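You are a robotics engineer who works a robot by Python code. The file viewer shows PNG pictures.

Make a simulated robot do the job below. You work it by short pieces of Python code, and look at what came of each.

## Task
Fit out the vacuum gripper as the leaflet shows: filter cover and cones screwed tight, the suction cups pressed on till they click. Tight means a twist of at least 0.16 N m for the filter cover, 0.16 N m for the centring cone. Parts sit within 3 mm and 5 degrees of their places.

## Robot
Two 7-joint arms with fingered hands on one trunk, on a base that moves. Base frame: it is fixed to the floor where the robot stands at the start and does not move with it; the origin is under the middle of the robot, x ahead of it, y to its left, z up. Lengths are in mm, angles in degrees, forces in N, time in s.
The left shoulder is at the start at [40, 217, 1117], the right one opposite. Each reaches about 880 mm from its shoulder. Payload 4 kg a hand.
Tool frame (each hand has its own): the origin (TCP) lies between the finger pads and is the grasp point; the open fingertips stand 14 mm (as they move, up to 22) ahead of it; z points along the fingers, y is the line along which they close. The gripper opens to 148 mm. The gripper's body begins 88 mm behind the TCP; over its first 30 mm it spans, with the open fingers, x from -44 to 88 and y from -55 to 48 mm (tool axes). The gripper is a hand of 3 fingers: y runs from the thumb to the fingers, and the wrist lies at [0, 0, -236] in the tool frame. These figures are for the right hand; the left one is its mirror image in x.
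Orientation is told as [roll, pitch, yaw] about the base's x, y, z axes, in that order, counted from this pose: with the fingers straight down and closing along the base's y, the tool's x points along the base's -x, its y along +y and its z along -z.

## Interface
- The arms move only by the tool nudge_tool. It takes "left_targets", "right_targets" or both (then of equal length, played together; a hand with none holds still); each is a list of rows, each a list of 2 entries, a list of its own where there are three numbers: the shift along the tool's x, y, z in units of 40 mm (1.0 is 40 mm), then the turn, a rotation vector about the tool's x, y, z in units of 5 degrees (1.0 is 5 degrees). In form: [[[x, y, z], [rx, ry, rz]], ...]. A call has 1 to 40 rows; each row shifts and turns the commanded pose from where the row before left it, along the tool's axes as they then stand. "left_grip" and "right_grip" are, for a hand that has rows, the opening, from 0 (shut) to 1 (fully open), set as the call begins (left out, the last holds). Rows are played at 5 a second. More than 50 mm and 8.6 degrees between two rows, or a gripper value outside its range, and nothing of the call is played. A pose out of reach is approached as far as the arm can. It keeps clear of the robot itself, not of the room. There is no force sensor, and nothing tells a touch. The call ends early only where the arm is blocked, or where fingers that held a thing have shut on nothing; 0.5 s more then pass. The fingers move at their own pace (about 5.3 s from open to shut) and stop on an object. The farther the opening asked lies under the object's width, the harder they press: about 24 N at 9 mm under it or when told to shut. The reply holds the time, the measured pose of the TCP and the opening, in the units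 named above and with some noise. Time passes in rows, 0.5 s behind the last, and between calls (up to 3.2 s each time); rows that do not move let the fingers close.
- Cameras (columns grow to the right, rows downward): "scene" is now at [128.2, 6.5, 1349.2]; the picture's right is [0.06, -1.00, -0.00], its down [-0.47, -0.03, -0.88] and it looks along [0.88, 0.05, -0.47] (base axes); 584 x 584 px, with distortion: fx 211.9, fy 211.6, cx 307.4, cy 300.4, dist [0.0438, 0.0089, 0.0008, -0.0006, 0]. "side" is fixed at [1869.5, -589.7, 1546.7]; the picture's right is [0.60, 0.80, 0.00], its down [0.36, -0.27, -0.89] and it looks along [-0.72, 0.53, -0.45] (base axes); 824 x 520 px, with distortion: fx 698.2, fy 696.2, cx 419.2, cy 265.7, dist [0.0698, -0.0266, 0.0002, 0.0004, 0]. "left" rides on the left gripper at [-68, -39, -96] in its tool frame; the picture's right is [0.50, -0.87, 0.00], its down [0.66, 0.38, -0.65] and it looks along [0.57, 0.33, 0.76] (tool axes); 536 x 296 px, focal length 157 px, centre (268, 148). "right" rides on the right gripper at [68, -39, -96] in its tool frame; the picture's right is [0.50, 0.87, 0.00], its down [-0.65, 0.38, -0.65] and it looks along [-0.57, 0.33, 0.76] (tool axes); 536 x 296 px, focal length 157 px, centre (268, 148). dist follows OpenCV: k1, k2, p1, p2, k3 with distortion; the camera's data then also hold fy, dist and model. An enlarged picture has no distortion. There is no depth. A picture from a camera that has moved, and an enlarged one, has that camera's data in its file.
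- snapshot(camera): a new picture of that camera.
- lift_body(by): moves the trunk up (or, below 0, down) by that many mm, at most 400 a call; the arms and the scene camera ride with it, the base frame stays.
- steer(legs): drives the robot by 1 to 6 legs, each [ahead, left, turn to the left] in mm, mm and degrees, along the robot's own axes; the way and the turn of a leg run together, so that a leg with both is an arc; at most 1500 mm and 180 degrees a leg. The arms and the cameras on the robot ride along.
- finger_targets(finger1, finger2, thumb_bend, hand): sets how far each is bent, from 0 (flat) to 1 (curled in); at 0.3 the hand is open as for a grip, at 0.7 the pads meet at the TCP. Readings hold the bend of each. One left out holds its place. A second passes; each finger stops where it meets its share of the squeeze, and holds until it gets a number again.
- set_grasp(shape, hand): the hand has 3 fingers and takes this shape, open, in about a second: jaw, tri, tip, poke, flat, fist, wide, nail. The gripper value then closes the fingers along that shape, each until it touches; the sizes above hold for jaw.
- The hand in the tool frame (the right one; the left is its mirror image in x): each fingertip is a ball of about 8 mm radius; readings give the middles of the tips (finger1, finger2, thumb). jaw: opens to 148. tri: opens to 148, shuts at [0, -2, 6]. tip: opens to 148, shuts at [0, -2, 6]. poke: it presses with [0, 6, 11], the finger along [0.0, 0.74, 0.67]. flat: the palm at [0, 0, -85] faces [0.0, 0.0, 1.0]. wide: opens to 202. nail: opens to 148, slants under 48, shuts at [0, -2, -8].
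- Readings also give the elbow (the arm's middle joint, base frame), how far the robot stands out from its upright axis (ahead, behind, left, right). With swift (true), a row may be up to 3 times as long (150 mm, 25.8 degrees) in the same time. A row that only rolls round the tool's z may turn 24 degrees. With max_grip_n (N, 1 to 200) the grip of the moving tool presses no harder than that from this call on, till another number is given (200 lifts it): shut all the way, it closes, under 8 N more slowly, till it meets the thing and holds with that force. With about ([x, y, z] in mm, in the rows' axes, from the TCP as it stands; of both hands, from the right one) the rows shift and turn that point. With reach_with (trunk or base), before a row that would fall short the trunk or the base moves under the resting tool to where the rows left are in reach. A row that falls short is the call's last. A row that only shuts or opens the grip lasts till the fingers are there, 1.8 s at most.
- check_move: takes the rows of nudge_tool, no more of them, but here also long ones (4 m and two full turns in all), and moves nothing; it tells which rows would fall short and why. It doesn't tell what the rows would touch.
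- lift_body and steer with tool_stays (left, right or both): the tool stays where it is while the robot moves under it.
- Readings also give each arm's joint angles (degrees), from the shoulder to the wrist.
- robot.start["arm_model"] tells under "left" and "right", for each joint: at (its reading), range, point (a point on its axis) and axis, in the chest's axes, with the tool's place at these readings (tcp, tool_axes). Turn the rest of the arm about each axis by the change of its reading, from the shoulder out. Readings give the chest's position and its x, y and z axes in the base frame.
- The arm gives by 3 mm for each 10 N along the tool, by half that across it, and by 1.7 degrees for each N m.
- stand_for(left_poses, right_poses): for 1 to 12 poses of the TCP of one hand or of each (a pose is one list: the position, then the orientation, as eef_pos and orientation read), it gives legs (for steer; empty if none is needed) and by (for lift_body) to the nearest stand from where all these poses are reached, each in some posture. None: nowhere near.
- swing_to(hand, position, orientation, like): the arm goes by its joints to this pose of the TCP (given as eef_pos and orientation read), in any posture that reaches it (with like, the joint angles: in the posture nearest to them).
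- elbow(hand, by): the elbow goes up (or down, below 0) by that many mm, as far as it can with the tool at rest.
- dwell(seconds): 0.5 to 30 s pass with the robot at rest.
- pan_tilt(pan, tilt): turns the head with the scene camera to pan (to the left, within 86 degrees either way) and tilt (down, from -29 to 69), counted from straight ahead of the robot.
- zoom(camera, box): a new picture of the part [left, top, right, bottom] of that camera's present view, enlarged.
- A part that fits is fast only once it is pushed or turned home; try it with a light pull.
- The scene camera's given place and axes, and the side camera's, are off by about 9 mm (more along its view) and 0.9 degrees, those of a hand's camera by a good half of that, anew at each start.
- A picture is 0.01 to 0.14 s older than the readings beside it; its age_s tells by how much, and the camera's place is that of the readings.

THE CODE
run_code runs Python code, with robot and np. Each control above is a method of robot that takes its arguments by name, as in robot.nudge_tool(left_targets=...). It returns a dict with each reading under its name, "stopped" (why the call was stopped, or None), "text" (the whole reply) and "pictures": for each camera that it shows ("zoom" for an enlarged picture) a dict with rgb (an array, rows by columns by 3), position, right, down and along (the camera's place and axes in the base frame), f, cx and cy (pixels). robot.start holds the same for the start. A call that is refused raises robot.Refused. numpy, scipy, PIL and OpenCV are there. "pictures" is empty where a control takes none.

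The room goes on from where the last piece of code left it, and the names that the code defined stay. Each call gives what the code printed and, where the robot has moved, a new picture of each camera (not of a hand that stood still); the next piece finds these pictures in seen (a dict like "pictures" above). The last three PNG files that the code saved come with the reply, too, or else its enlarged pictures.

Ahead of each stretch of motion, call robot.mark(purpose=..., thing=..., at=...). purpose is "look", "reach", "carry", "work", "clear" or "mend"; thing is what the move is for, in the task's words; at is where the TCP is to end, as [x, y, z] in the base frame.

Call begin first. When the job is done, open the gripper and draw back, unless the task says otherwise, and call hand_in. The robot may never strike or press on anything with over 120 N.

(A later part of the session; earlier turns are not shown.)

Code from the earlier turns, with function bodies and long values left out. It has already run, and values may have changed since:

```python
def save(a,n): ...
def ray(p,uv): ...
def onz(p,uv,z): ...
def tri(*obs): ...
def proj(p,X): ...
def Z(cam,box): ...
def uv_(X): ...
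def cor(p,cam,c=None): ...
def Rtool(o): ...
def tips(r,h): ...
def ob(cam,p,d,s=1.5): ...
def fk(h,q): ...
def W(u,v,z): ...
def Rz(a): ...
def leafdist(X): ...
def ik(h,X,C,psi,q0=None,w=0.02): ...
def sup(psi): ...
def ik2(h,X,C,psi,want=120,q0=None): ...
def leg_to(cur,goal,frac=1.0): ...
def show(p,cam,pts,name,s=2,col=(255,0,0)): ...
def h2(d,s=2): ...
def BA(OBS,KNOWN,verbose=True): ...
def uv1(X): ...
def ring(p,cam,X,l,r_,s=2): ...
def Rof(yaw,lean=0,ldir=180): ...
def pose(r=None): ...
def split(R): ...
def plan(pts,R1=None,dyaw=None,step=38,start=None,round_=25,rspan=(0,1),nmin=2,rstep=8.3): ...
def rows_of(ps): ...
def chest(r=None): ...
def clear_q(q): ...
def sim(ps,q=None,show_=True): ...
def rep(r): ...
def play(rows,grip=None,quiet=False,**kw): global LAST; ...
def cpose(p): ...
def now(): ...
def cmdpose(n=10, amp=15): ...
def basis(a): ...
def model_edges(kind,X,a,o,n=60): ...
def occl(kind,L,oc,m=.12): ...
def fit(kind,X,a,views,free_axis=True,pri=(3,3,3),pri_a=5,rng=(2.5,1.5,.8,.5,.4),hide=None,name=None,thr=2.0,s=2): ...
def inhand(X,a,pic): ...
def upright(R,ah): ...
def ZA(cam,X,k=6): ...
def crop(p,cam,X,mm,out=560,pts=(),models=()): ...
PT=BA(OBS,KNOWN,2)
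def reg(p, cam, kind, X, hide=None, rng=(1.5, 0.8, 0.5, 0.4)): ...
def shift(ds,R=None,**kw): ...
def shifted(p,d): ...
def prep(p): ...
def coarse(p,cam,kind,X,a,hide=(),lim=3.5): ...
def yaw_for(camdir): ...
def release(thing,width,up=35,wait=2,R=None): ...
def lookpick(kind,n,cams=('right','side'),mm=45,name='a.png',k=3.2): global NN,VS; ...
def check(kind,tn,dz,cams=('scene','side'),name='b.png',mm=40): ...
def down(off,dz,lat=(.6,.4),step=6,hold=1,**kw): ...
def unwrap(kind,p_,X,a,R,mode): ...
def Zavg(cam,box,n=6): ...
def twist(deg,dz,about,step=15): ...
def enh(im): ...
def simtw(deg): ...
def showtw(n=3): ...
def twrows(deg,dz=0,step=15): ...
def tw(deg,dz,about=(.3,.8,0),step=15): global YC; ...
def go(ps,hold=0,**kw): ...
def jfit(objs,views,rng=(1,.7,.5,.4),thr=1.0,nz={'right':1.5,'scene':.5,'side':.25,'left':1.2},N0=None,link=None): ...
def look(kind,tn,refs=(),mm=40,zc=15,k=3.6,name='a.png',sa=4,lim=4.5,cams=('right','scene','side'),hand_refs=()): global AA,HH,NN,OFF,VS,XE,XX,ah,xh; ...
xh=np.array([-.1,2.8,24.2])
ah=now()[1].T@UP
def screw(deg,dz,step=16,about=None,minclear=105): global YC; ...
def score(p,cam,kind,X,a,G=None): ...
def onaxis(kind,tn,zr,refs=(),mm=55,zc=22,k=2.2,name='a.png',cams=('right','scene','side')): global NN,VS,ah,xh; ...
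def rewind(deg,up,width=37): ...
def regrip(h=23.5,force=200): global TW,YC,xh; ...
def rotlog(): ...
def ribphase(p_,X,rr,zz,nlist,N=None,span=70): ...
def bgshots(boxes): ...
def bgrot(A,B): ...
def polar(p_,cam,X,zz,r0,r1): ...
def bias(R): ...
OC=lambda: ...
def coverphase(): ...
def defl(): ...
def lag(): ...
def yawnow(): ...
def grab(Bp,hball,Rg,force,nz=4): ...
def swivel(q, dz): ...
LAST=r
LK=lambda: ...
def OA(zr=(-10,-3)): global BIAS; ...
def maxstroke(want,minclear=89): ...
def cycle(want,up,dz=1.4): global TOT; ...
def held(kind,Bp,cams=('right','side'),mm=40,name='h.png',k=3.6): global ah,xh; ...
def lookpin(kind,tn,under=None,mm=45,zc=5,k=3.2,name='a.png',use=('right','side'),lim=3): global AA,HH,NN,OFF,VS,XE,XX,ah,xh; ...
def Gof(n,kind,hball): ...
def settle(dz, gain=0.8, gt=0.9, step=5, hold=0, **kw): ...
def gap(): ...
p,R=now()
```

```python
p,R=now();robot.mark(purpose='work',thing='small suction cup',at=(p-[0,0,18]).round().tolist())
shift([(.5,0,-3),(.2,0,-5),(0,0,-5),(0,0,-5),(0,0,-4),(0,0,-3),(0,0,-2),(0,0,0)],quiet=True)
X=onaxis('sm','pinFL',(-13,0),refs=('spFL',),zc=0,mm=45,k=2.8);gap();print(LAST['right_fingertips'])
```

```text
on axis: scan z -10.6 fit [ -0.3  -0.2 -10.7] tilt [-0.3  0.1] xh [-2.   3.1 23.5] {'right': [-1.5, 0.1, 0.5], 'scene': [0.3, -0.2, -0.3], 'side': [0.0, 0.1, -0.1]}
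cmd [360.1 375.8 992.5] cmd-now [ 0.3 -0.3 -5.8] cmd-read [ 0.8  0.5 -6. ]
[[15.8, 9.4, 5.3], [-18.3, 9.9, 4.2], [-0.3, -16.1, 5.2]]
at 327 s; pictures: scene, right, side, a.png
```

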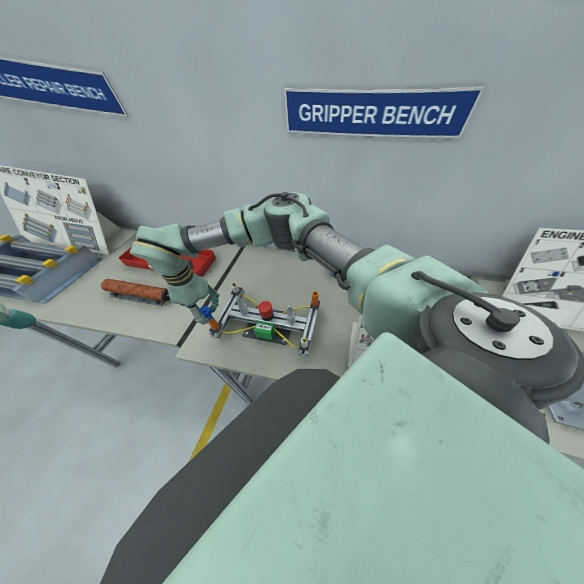

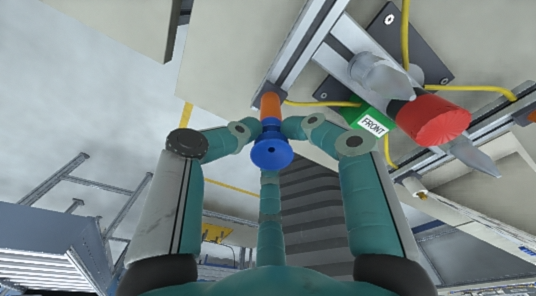

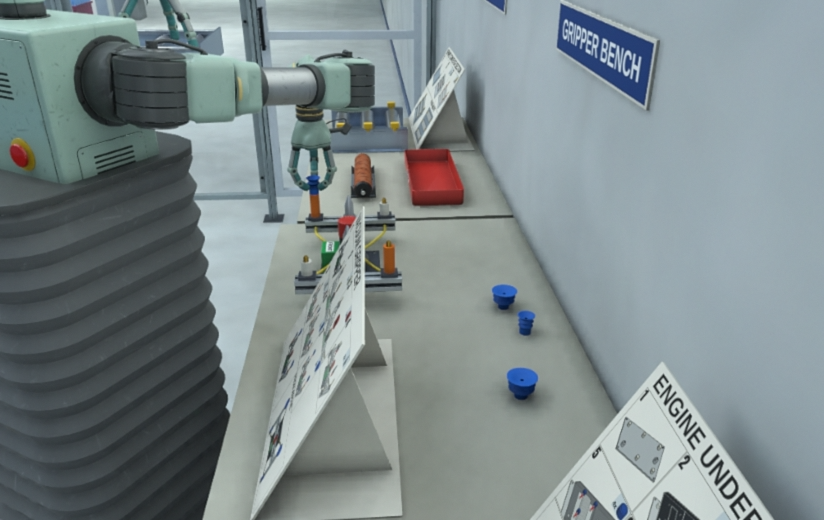

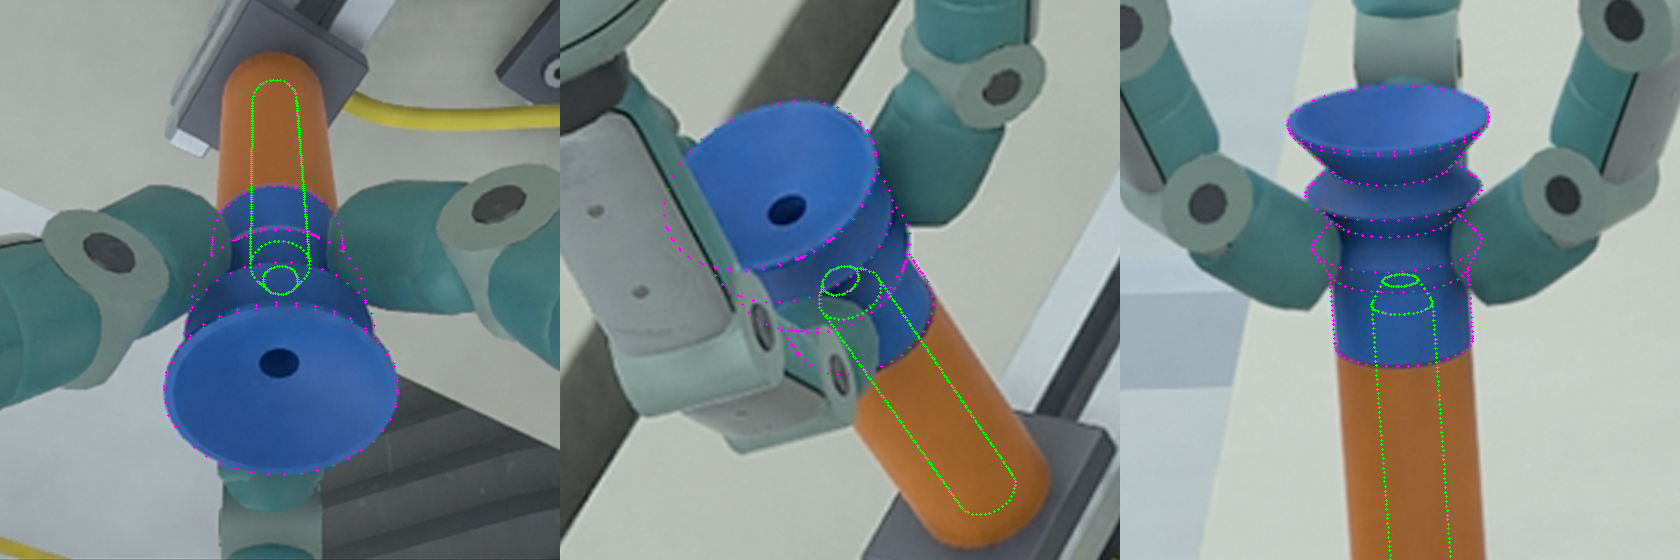

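```python
shift([(0,0,4),(0,0,4),(0,0,1.9),(0,0,0)],quiet=True)
X=onaxis('sm','pinFL',(-13,0),refs=('spFL',),zc=0,mm=45,k=2.8);gap();print(LAST['right_fingertips'])
p,R=now()
ps=plan([p+[0,0,45]],start=(p,R));q=sim(ps)
G=Gof('smB','sm',22);Rg=Rof(yaw_for(120))
ps=plan([W(385,395,1056),W(740,720,1020),G+[0,0,95],G+[0,0,45]],Rg,start=ps[-1]);q=sim(ps,q)
ps=plan([G],Rg,start=ps[-1]);q=sim(ps,q)
goal=PT['pinFR']+[0,0,31]
ps=plan([G+[0,0,85],W(725,560,1030),goal+[0,0,28],goal],Rg,start=ps[-1],round_=16);q=sim(ps,q)
print([uv1(x[0]).round().tolist() for x in ps])
ps=plan([goal-[0,0,20]],start=ps[-1]);q=sim(ps,q)
ps=plan([goal+[0,0,25]],start=ps[-1]);q=sim(ps,q)
```

```text
on axis: scan z -10.6 fit [ -0.3  -0.2 -10.7] tilt [-0.3  0.1] xh [-2.   2.7 24.4] {'right': [0.7, 0.3, 1.4], 'scene': [0.2, -0.3, -0.3], 'side': [0.0, 0.1, -0.0]}
cmd [ 360.2  376.  1002.4] cmd-now [2.3 0.1 4.3] cmd-read [ 0.9 -0.7  2.2]
[[15.8, 9.4, 5.3], [-18.1, 9.9, 5.3], [-0.6, -17.6, 5.2]]
sim n 3 end [  87.   18.  -93.   77. -124.  103.   -7.] elbow [ 619.  469. 1304.] clear end 246 min 235 err 0.0
sim n 19 end [  71.   70.  -99.   54. -100.   76.  -73.] elbow [ 934.  560. 1272.] clear end 167 min 167 err 0.0
sim n 3 end [ 64.  65. -98.  46. -95.  71. -75.] elbow [ 913.  558. 1244.] clear end 142 min 142 err 0.0
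sim n 16 end [  77.   58.  -99.  140. -141.   99.   20.] elbow [ 857.  565. 1272.] clear end 142 min 140 err 0.0
[[799.0, 777.0, 877.0], [799.0, 777.0, 892.0], [799.0, 777.0, 922.0], [797.0, 770.0, 959.0], [786.0, 738.0, 974.0], [774.0, 704.0, 985.0], [763.0, 670.0, 996.0], [751.0, 636.0, 1006.0], [739.0, 602.0, 1017.0], [728.0, 567.0, 1027.0], [715.0, 532.0, 1028.0], [703.0, 496.0, 1026.0], [691.0, 461.0, 1024.0], [679.0, 425.0, 1021.0], [667.0, 390.0, 1018.0], [662.0, 373.0, 1002.0], [661.0, 372.0, 990.0]]
sim n 2 end [  74.   58. -101.  139. -143.   97.   21.] elbow [ 856.  563. 1261.] clear end 128 min 128 err 0.0
sim n 3 end [  80.   59.  -98.  142. -137.  102.   19.] elbow [ 857.  567. 1286.] clear end 160 min 137 err 0.0
at 329 s; pictures: scene, side, a.png
```

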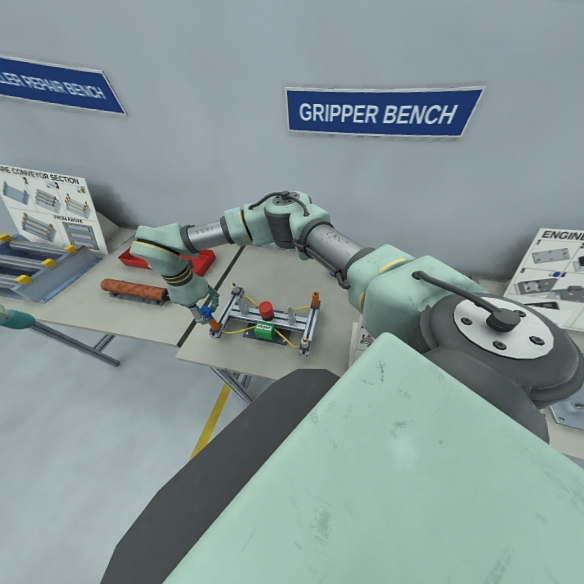

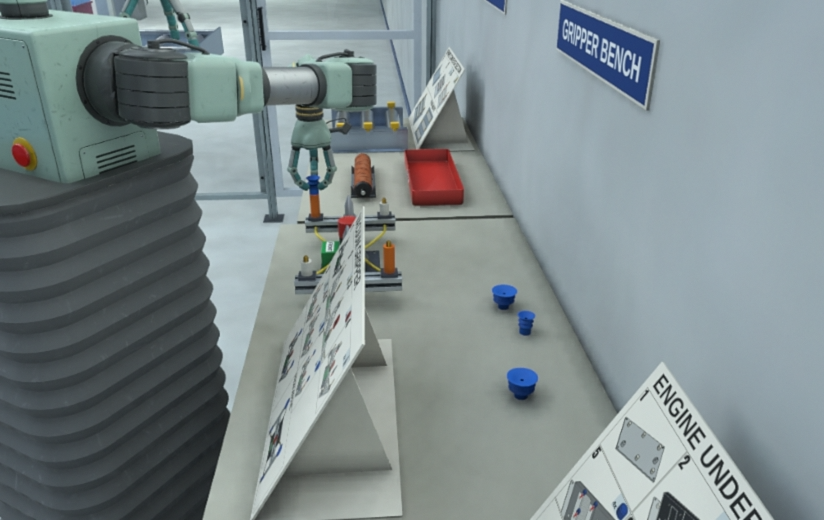

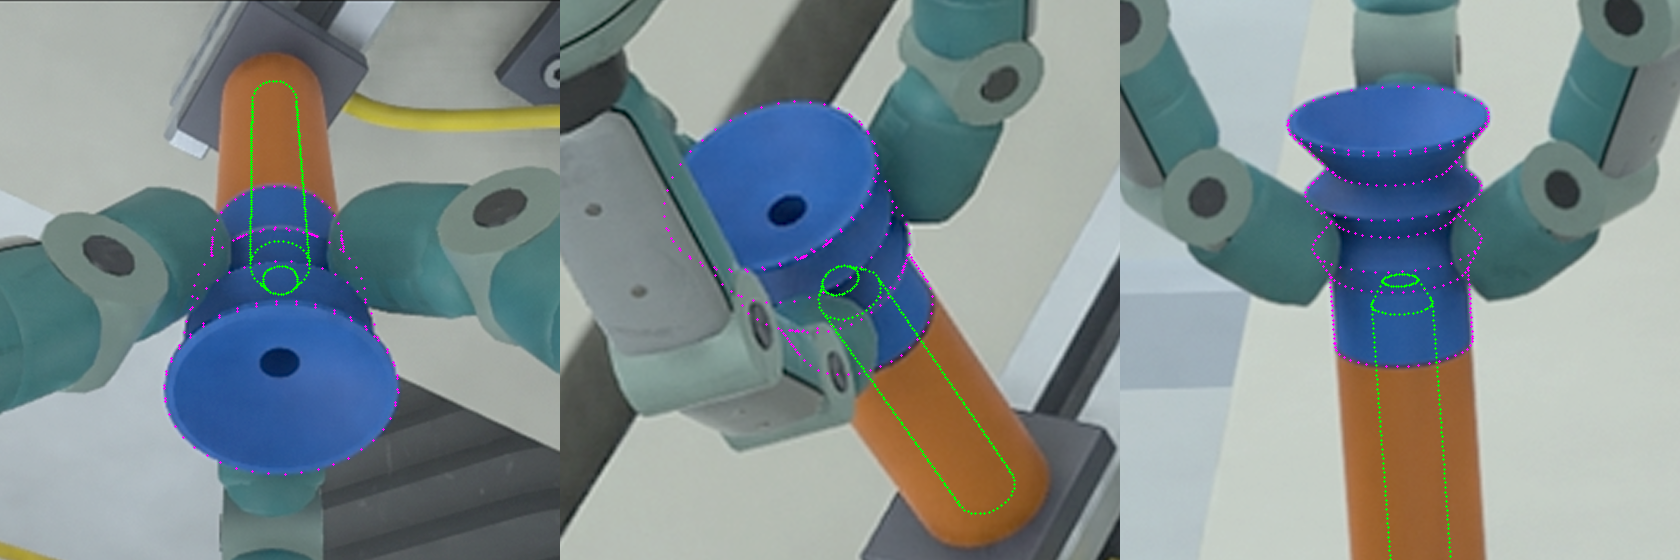

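```python
release('small suction cup',52,up=45)
Rg=Rof(yaw_for(120));G=Gof('smB','sm',22)
robot.mark(purpose='reach',thing='small suction cup',at=G.round().tolist())
ps=plan([W(385,397,1056),W(740,720,1020),G+[0,0,95],G+[0,0,45]],Rg,start=now(),round_=20)
go(ps,1)
X=check('sm','pinFL',-11,mm=40)
Bp=lookpick('sm','smB')
```

```text
t 336.8 stop None p [1089.8  240.5  925.7] uv [798.3 779.9 925.7] ori [0.2, 0.0, -121.6] w 52.2 
  q [70.0, 70.6, -95.4, 55.2, -103.3, 78.0, -72.7] elbow [ 940.  557. 1272.] clear 167 chest [667.5, -410.0, 1325.9] 
  tips [[29.4, 17.2, 5.0], [-29.0, 16.8, 5.7], [0.8, -34.0, 6.1]]
   ["right joints allow a turn about the tool's z of: [240.0, -100.0]"]
  off goal [-1.9  2.3  2.3] [-0.8  3.1  3.4]
seat sm pinFL [ -0.6  -0.3 -10.7] z 975.3 tilt [-0.2  0.1] [0.2, 0.2]
part at [799.3 776.8 849.7] vs map [ 0.2 -0.1 -0.1] cam {'right': [0.2, -1.4, 0.3], 'side': [-0.0, 0.0, 0.0]}
at 337 s; pictures: scene, right, side, b.png, a.png
```

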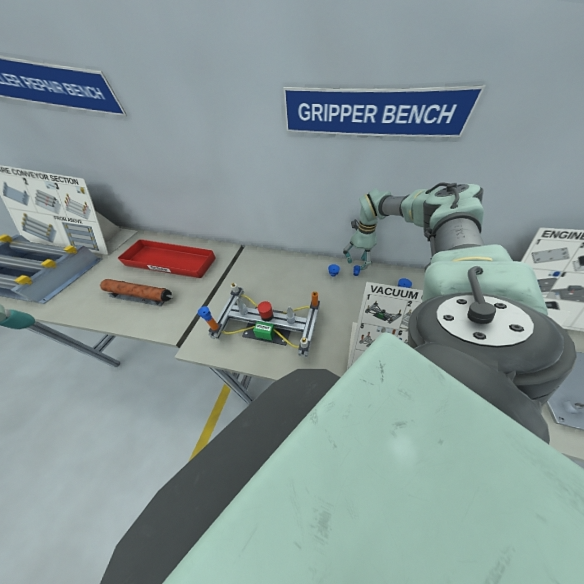

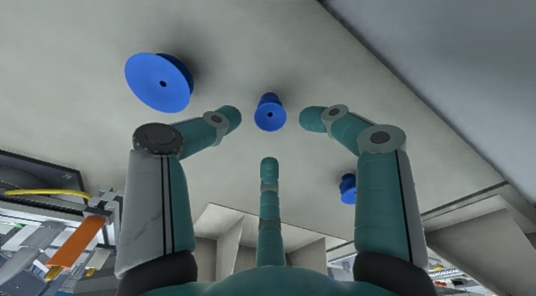

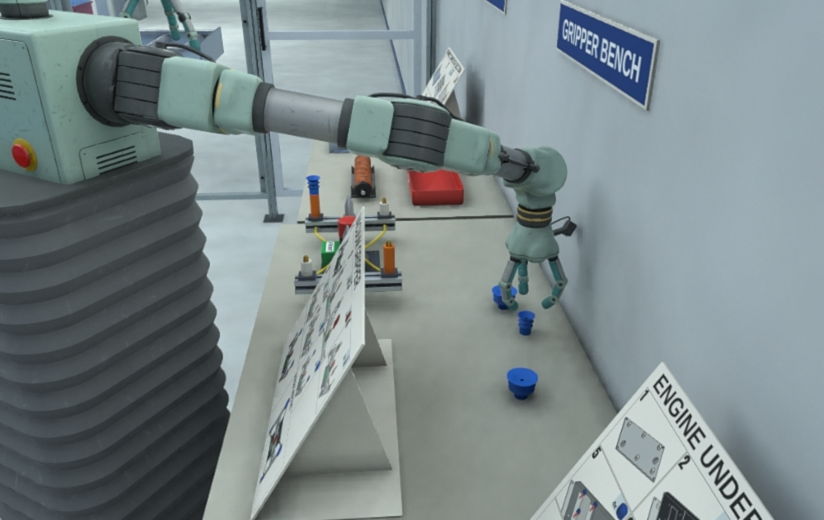

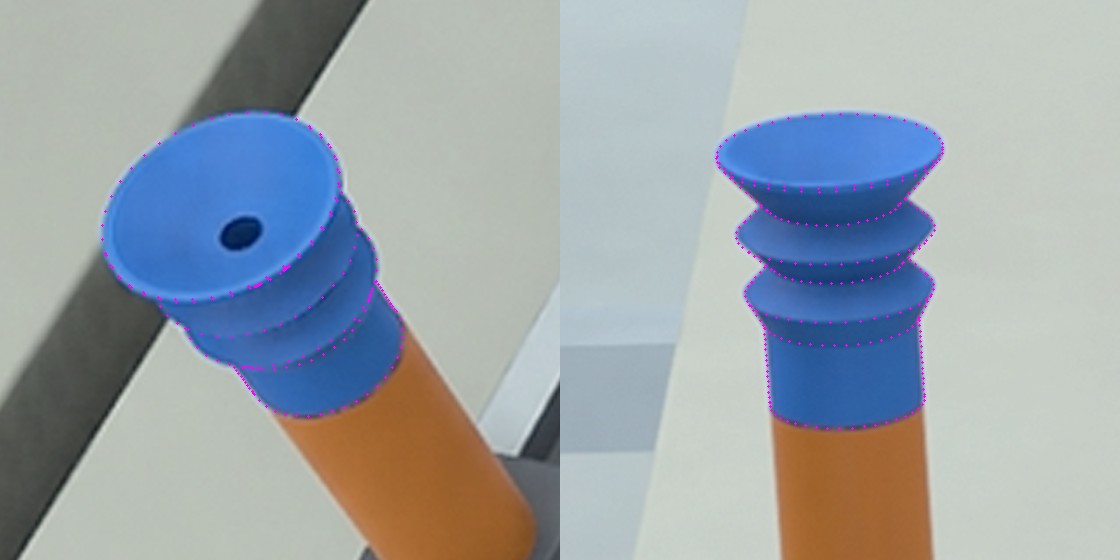

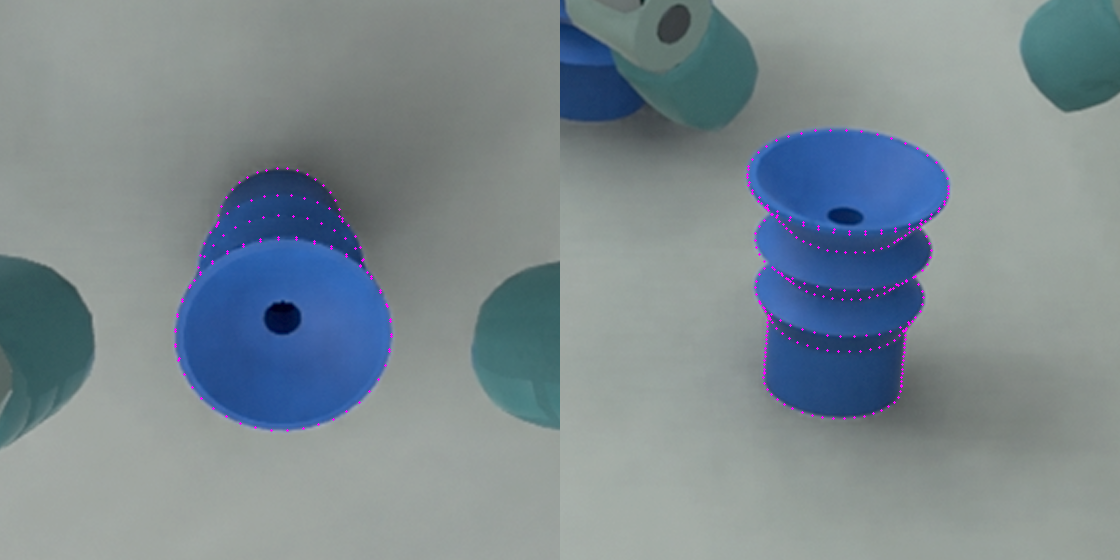

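```python
grab(Bp,21,Rg,12,nz=4)
held('sm',Bp,mm=40,k=3.4)
```

```text
off goal [-1.1  0.2  0.6] [1.2 1.2 0.2]
t 340.8 stop None p [1089.8  240.3  877.6] uv [798.4 779.7 877.6] ori [0.1, 0.1, -121.6] w 24.3 
  q [62.6, 66.1, -93.7, 47.8, -98.1, 72.0, -74.6] elbow [ 920.  557. 1243.] clear 142 chest [667.5, -409.9, 1325.9] 
  tips [[20.4, 9.6, 4.0], [-15.6, 9.4, 6.4], [-0.3, -17.7, 5.8]]
   ["right joints allow a turn about the tool's z of: [240.0, -90.0]"]
held at [799.3 778.6 849.8] xh [ 0.9  1.9 26. ] axis in hand [ 0.2 -0.3] cam {'right': [-0.2, -1.7, 0.4], 'side': [0.0, 0.1, -0.0]}
at 341 s; pictures: scene, right, side, h.png
```

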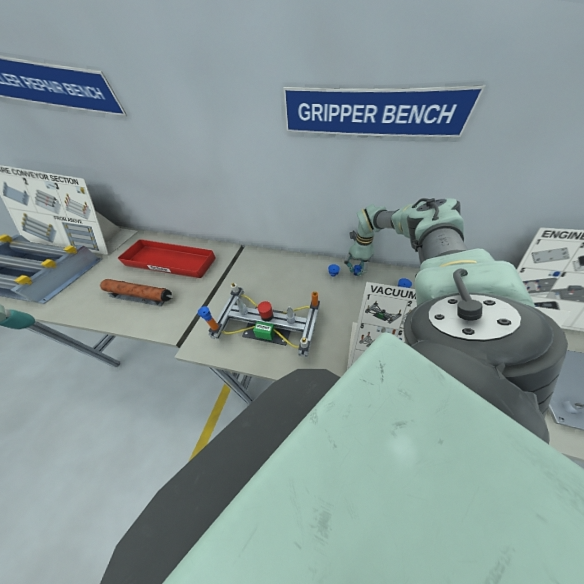

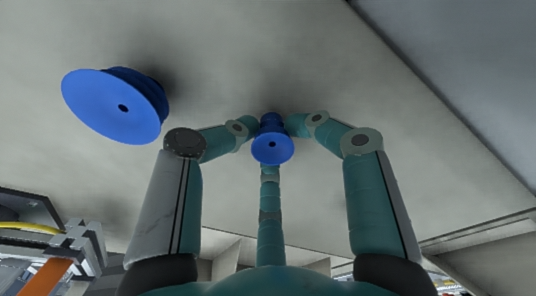

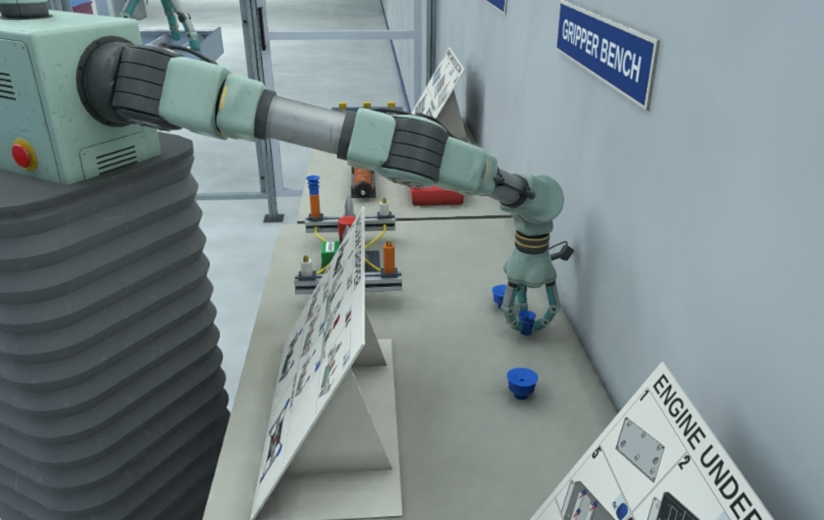

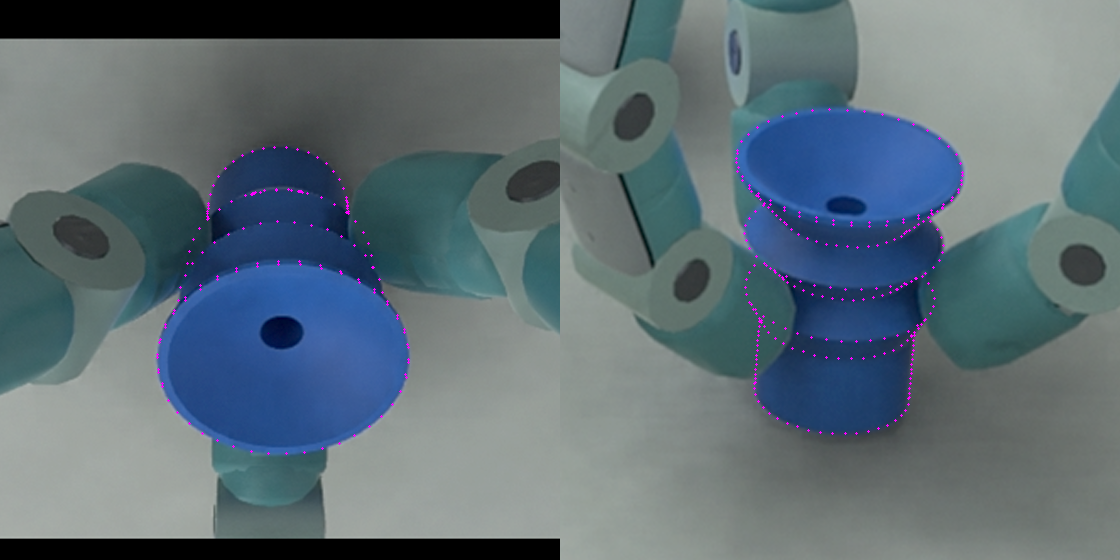

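```python
p,R=now();Rp=upright(Rof(yaw_for(120)),ah);goal=PT['pinFR']+[0,0,5]-Rp@xh-bias(Rp)
robot.mark(purpose='carry',thing='small suction cup',at=(goal-[0,0,8]).round().tolist())
ps=plan([p+[0,0,85],W(715,565,1032),goal+[0,0,28],goal],Rp,start=(p,R),rspan=(.25,.85),round_=16);sim(ps)
go(ps,2,grip=0,max_grip_n=200)
lookpin('sm','pinFR',under='spFR',zc=5,mm=48,k=2.8)
```

```text
sim n 16 end [  74.   57.  -96.  140. -142.  102.   19.] elbow [ 857.  565. 1262.] clear end 136 min 136 err 0.0
t 345.3 stop None p [754.2 -32.8 990.8] uv [657.7 370.6 990.8] ori [-0.4, 0.2, -122.2] w 24.7 
  q [74.8, 57.8, -96.4, 141.1, -142.4, 101.8, 20.0] elbow [ 855.  565. 1268.] clear 138 chest [666.2, -409.2, 1324.8] 
  tips [[18.6, 10.0, 4.7], [-15.3, 9.9, 5.3], [0.4, -18.1, 5.4]]
   ["right joints allow a turn about the tool's z of: [180.0, -220.0]"]
  off goal [-1.3 -0.1  0.7] [-2.  -0.4  1.5]
part-target [-2.82 -0.73  6.06] coarse [-2.6 -0.6  6. ] tilt [ 0.2 -0.5] | refs [[0.0, 0.0, 0.0], [0.0, -0.0, -0.0]] | cam {'right': [-1.8, -1.4, 0.0], 'side': [-0.0, 0.1, 0.0]} | moved in hand [-0.2  0.3  1.1] xh [ 1.3  1.8 24.9] [-0.3 -0.1]
at 345 s; pictures: scene, right, side, a.png
```

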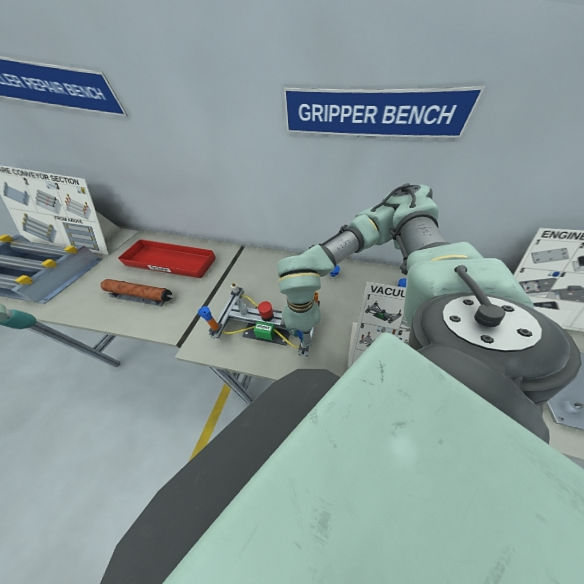

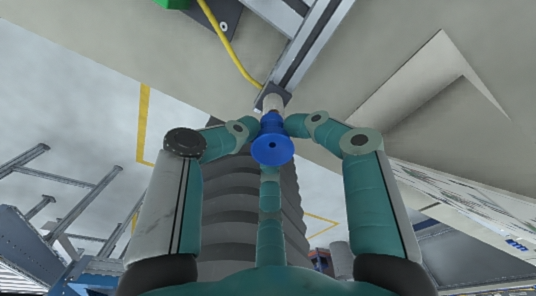

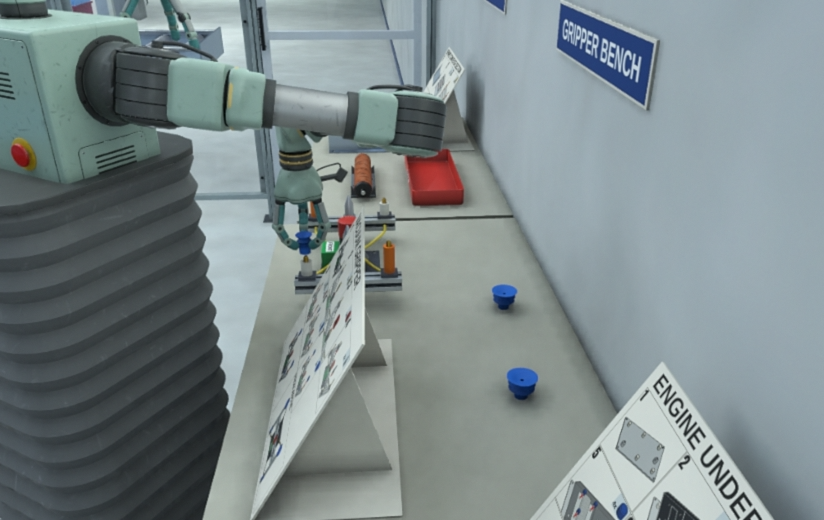

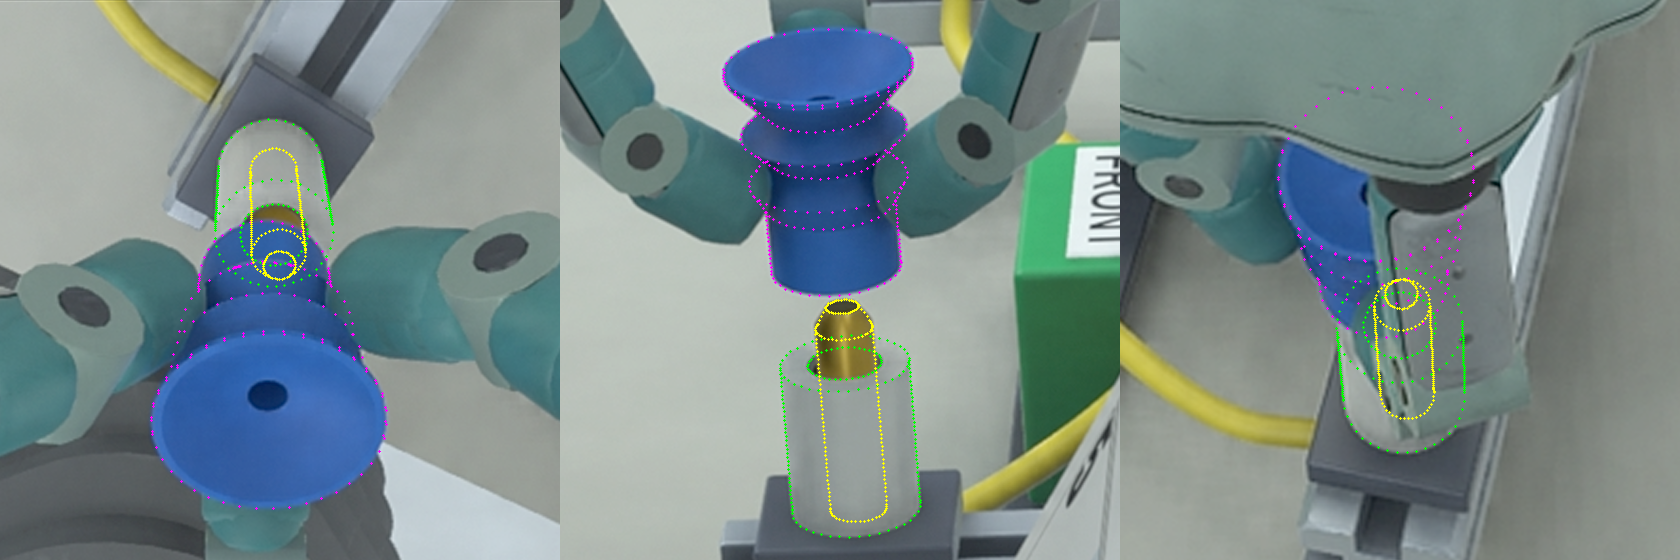

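```python
settle(OFF[2]+2,gain=.75)
lookpin('sm','pinFR',under='spFR',zc=3,mm=48,k=2.8);c0=gap()
```

```text
t 346.3 stop None p [757.3 -34.4 983.8] uv [661.2 370.9 983.8] ori [-0.2, -0.2, -122.2] w 24.7 
  q [73.7, 58.3, -96.6, 140.7, -142.6, 100.5, 19.8] elbow [ 861.  560. 1260.] clear 133 chest [666.2, -409.2, 1324.8] 
  tips [[18.6, 10.0, 4.7], [-15.3, 9.9, 5.3], [0.4, -18.1, 5.4]]
   ["right joints allow a turn about the tool's z of: [180.0, -220.0]"]
part-target [ 0.6  -0.82 -0.69] coarse [ 0.2 -1.1 -1. ] tilt [0.1 0. ] | refs [[0.0, -0.0, -0.1], [-0.0, -0.0, 0.0]] | cam {'right': [-1.3, -0.4, 0.6], 'side': [0.0, 0.1, -0.1]} | moved in hand [-0.   0.1  0. ] xh [ 1.3  1.7 24.9] [-0.3 -0.1]
cmd [661.8 371.3 983.1] cmd-now [0.6 1.2 0.5] cmd-read [ 0.6  0.5 -0.7]
at 346 s; pictures: scene, right, side, a.png
```

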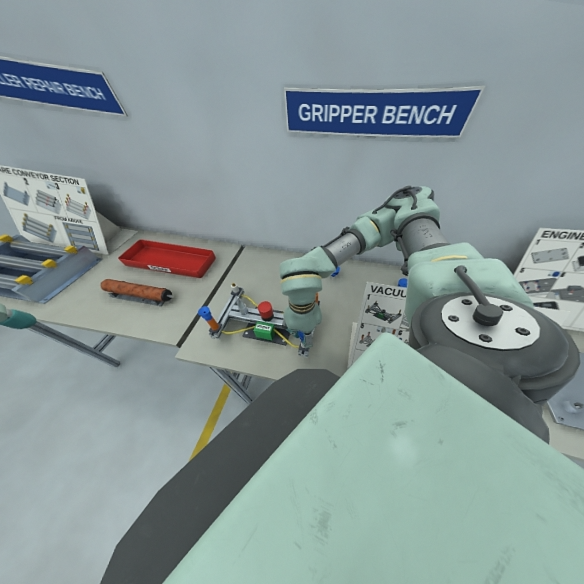

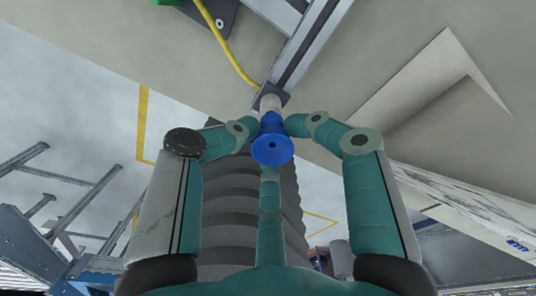

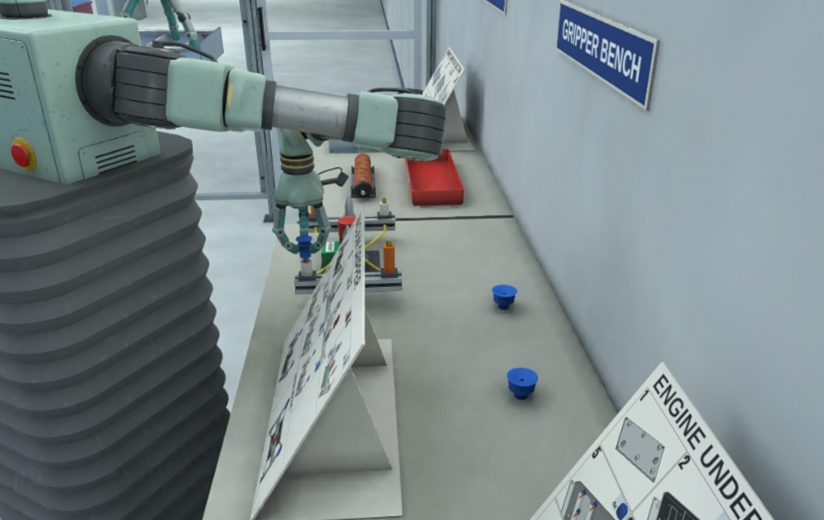

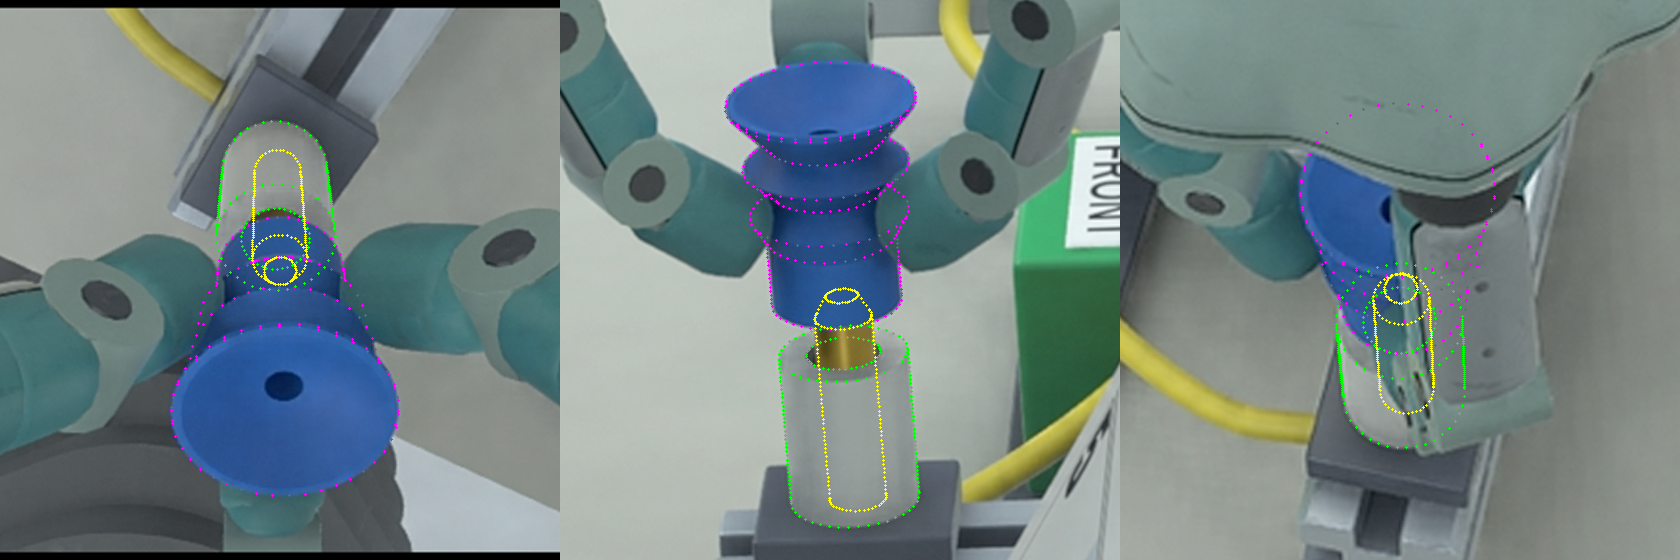

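```python
p,R=now();robot.mark(purpose='work',thing='small suction cup',at=(p-[0,0,10]).round().tolist())
z_in=OFF[2];dzp=z_in+10.9+7.5
down((OFF-[-.3,-.2,0])*[.7,.7,1],dzp,lat=(.8,.2),step=4,hold=1,quiet=True)
X=onaxis('sm','pinFR',(-13,0),refs=('spFR',),zc=0,mm=45,k=2.8,cams=('right','side'));gap();print(LAST['right_fingertips'])
```

```text
on axis: scan z -10.9 fit [ -0.   -0.1 -10.9] tilt [0.  0.1] xh [ 1.1  2.2 23.6] {'right': [-0.3, -1.4, 0.2], 'side': [0.0, 0.1, -0.1]}
cmd [661.  372.  965.6] cmd-now [ 1.9 -0.  -5.9] cmd-read [ 0.5 -0.4 -6.7]
[[18.1, 9.9, 4.4], [-15.3, 9.9, 5.3], [-0.1, -17.3, 5.2]]
at 348 s; pictures: scene, right, side, a.png
```

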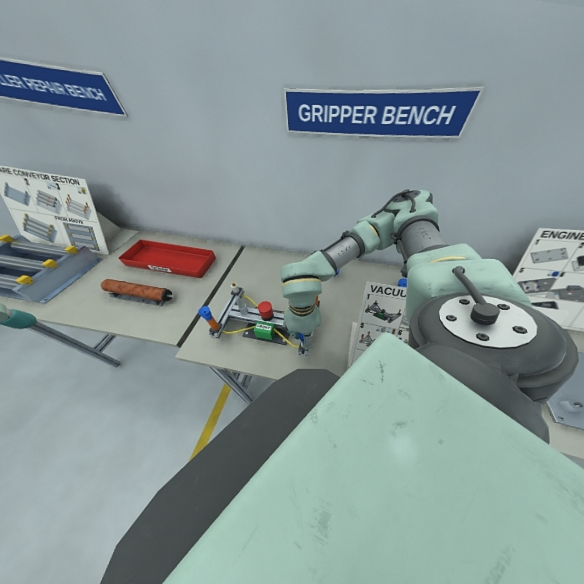

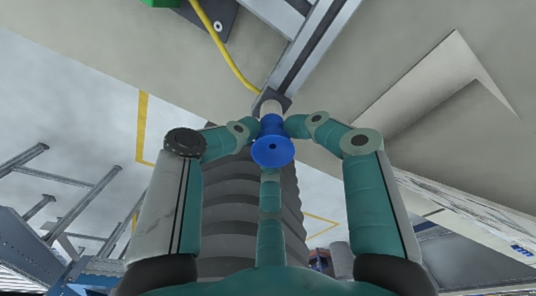

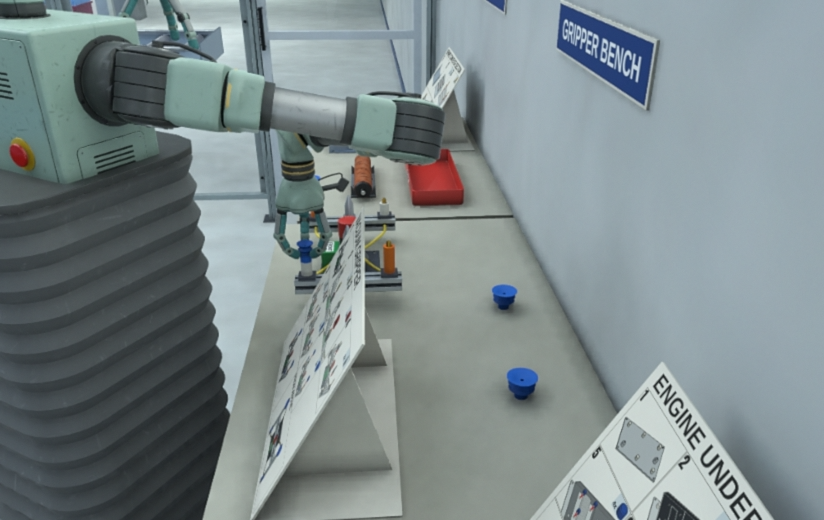

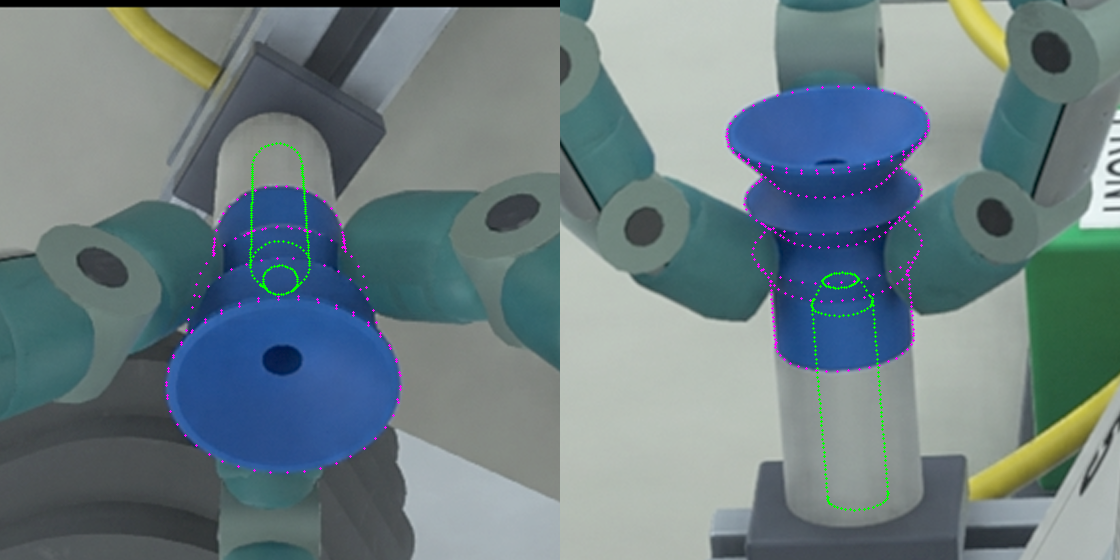

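```python
shift([(0,0,4),(0,0,3.7),(0,0,1.7),(0,0,0)],quiet=True)
X=onaxis('sm','pinFR',(-13,0),refs=('spFR',),zc=0,mm=45,k=2.8,cams=('right','side'));gap();print(LAST['right_fingertips'])
p,R=now();Rg=Rof(yaw_for(120))
ps=plan([p+[0,0,45]],start=(p,R));q=sim(ps)
G=Gof('bigA','big',21)
ps=plan([W(668,400,1028),W(705,690,1020),G+[0,0,95],G+[0,0,45]],Rg,start=ps[-1]);q=sim(ps,q)
ps=plan([G],Rg,start=ps[-1]);q=sim(ps,q)
goal=PT['pinBL']+[0,0,31]
ps=plan([G+[0,0,85],W(450,600,1020),goal+[0,0,28],goal],Rg,start=ps[-1],round_=16);q=sim(ps,q)
ps=plan([goal-[0,0,23]],start=ps[-1]);q=sim(ps,q)
ps=plan([goal+[0,0,25]],start=ps[-1]);q=sim(ps,q)
G=Gof('bigB','big',21)
ps=plan([W(385,560,1028),W(700,680,1020),G+[0,0,95],G+[0,0,45]],Rg,start=ps[-1]);q=sim(ps,q)
ps=plan([G],Rg,start=ps[-1]);q=sim(ps,q)
```

```text
on axis: scan z -10.9 fit [ -0.1  -0.1 -10.9] tilt [0.2 0.2] xh [ 0.9  2.  24.4] {'right': [-1.1, -0.8, -0.4], 'side': [0.0, 0.1, -0.0]}
cmd [661.1 372.1 974.9] cmd-now [1.  0.5 2. ] cmd-read [ 0.8 -0.2  1.4]
[[18.1, 9.9, 4.4], [-15.3, 9.9, 5.3], [-0.1, -17.3, 5.2]]
sim n 3 end [  78.   59.  -94.  142. -137.  103.   17.] elbow [ 862.  566. 1280.] clear end 157 min 134 err 0.0
sim n 14 end [  71.   61.  -94.   54. -108.   80.  -64.] elbow [ 878.  563. 1258.] clear end 156 min 156 err 0.0
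sim n 3 end [  66.   57.  -93.   46. -104.   75.  -66.] elbow [ 859.  556. 1231.] clear end 130 min 130 err 0.0
sim n 16 end [  82.   20.  -95.   47. -118.   95.  -34.] elbow [ 632.  476. 1277.] clear end 224 min 139 err 0.0
sim n 2 end [  80.   19.  -95.   45. -118.   93.  -35.] elbow [ 629.  470. 1263.] clear end 218 min 218 err 0.0
sim n 3 end [  85.   21.  -96.   49. -118.   97.  -34.] elbow [ 635.  481. 1292.] clear end 231 min 222 err 0.0
sim n 21 end [  77.   93. -115.   70.  -91.   64.  -79.] elbow [1070.  510. 1312.] clear end 174 min 174 err 0.0
sim n 3 end [  71.   87. -122.   64.  -77.   53.  -82.] elbow [1042.  526. 1297.] clear end 161 min 161 err 0.0
at 349 s; pictures: scene, side, a.png
```

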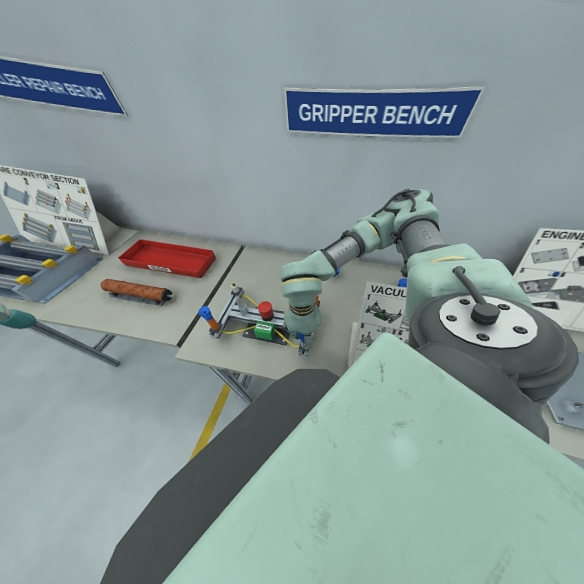

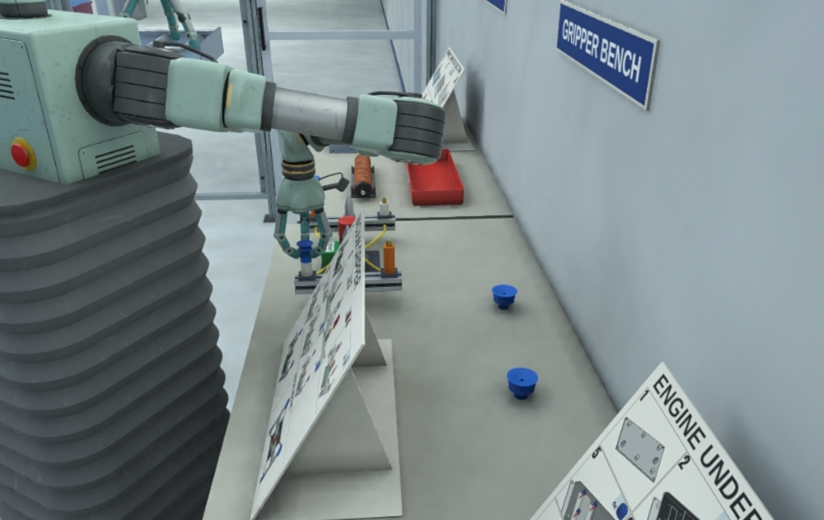

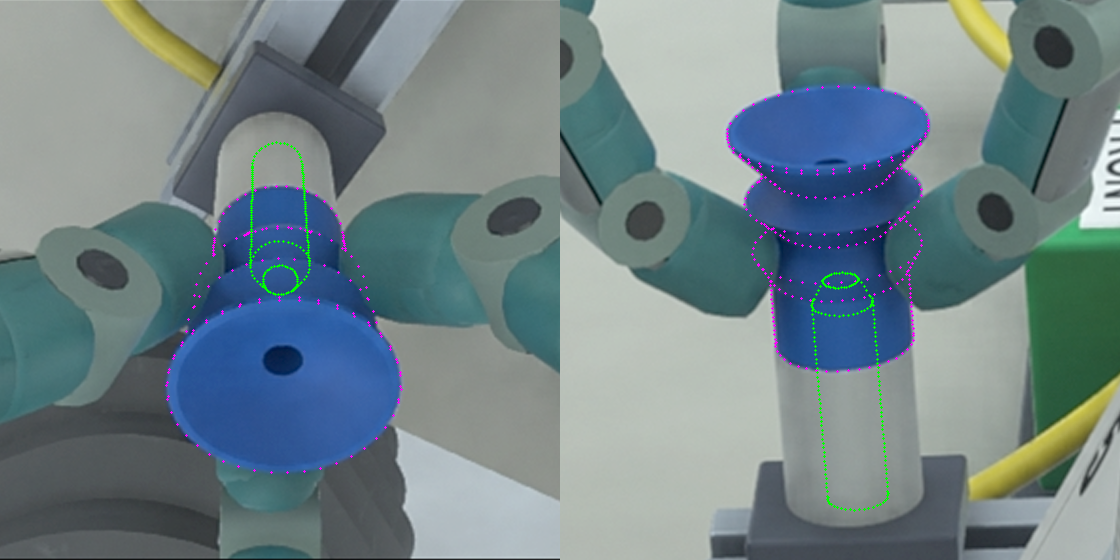

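```python
shift([(0,0,.55)],quiet=True)
X=onaxis('sm','pinFR',(-13,0),refs=('spFR',),zc=0,mm=45,k=2.8,cams=('right','side'));gap()
```

```text
on axis: scan z -10.9 fit [ -0.1  -0.1 -10.9] tilt [0.2 0.1] xh [ 0.9  1.9 24.7] {'right': [-1.1, -0.7, -0.4], 'side': [0.0, 0.1, -0.0]}
cmd [661.1 372.1 975.5] cmd-now [0.8 0.6 2.3] cmd-read [ 0.7 -0.2  1.7]
at 349 s; pictures: scene, side, a.png
```

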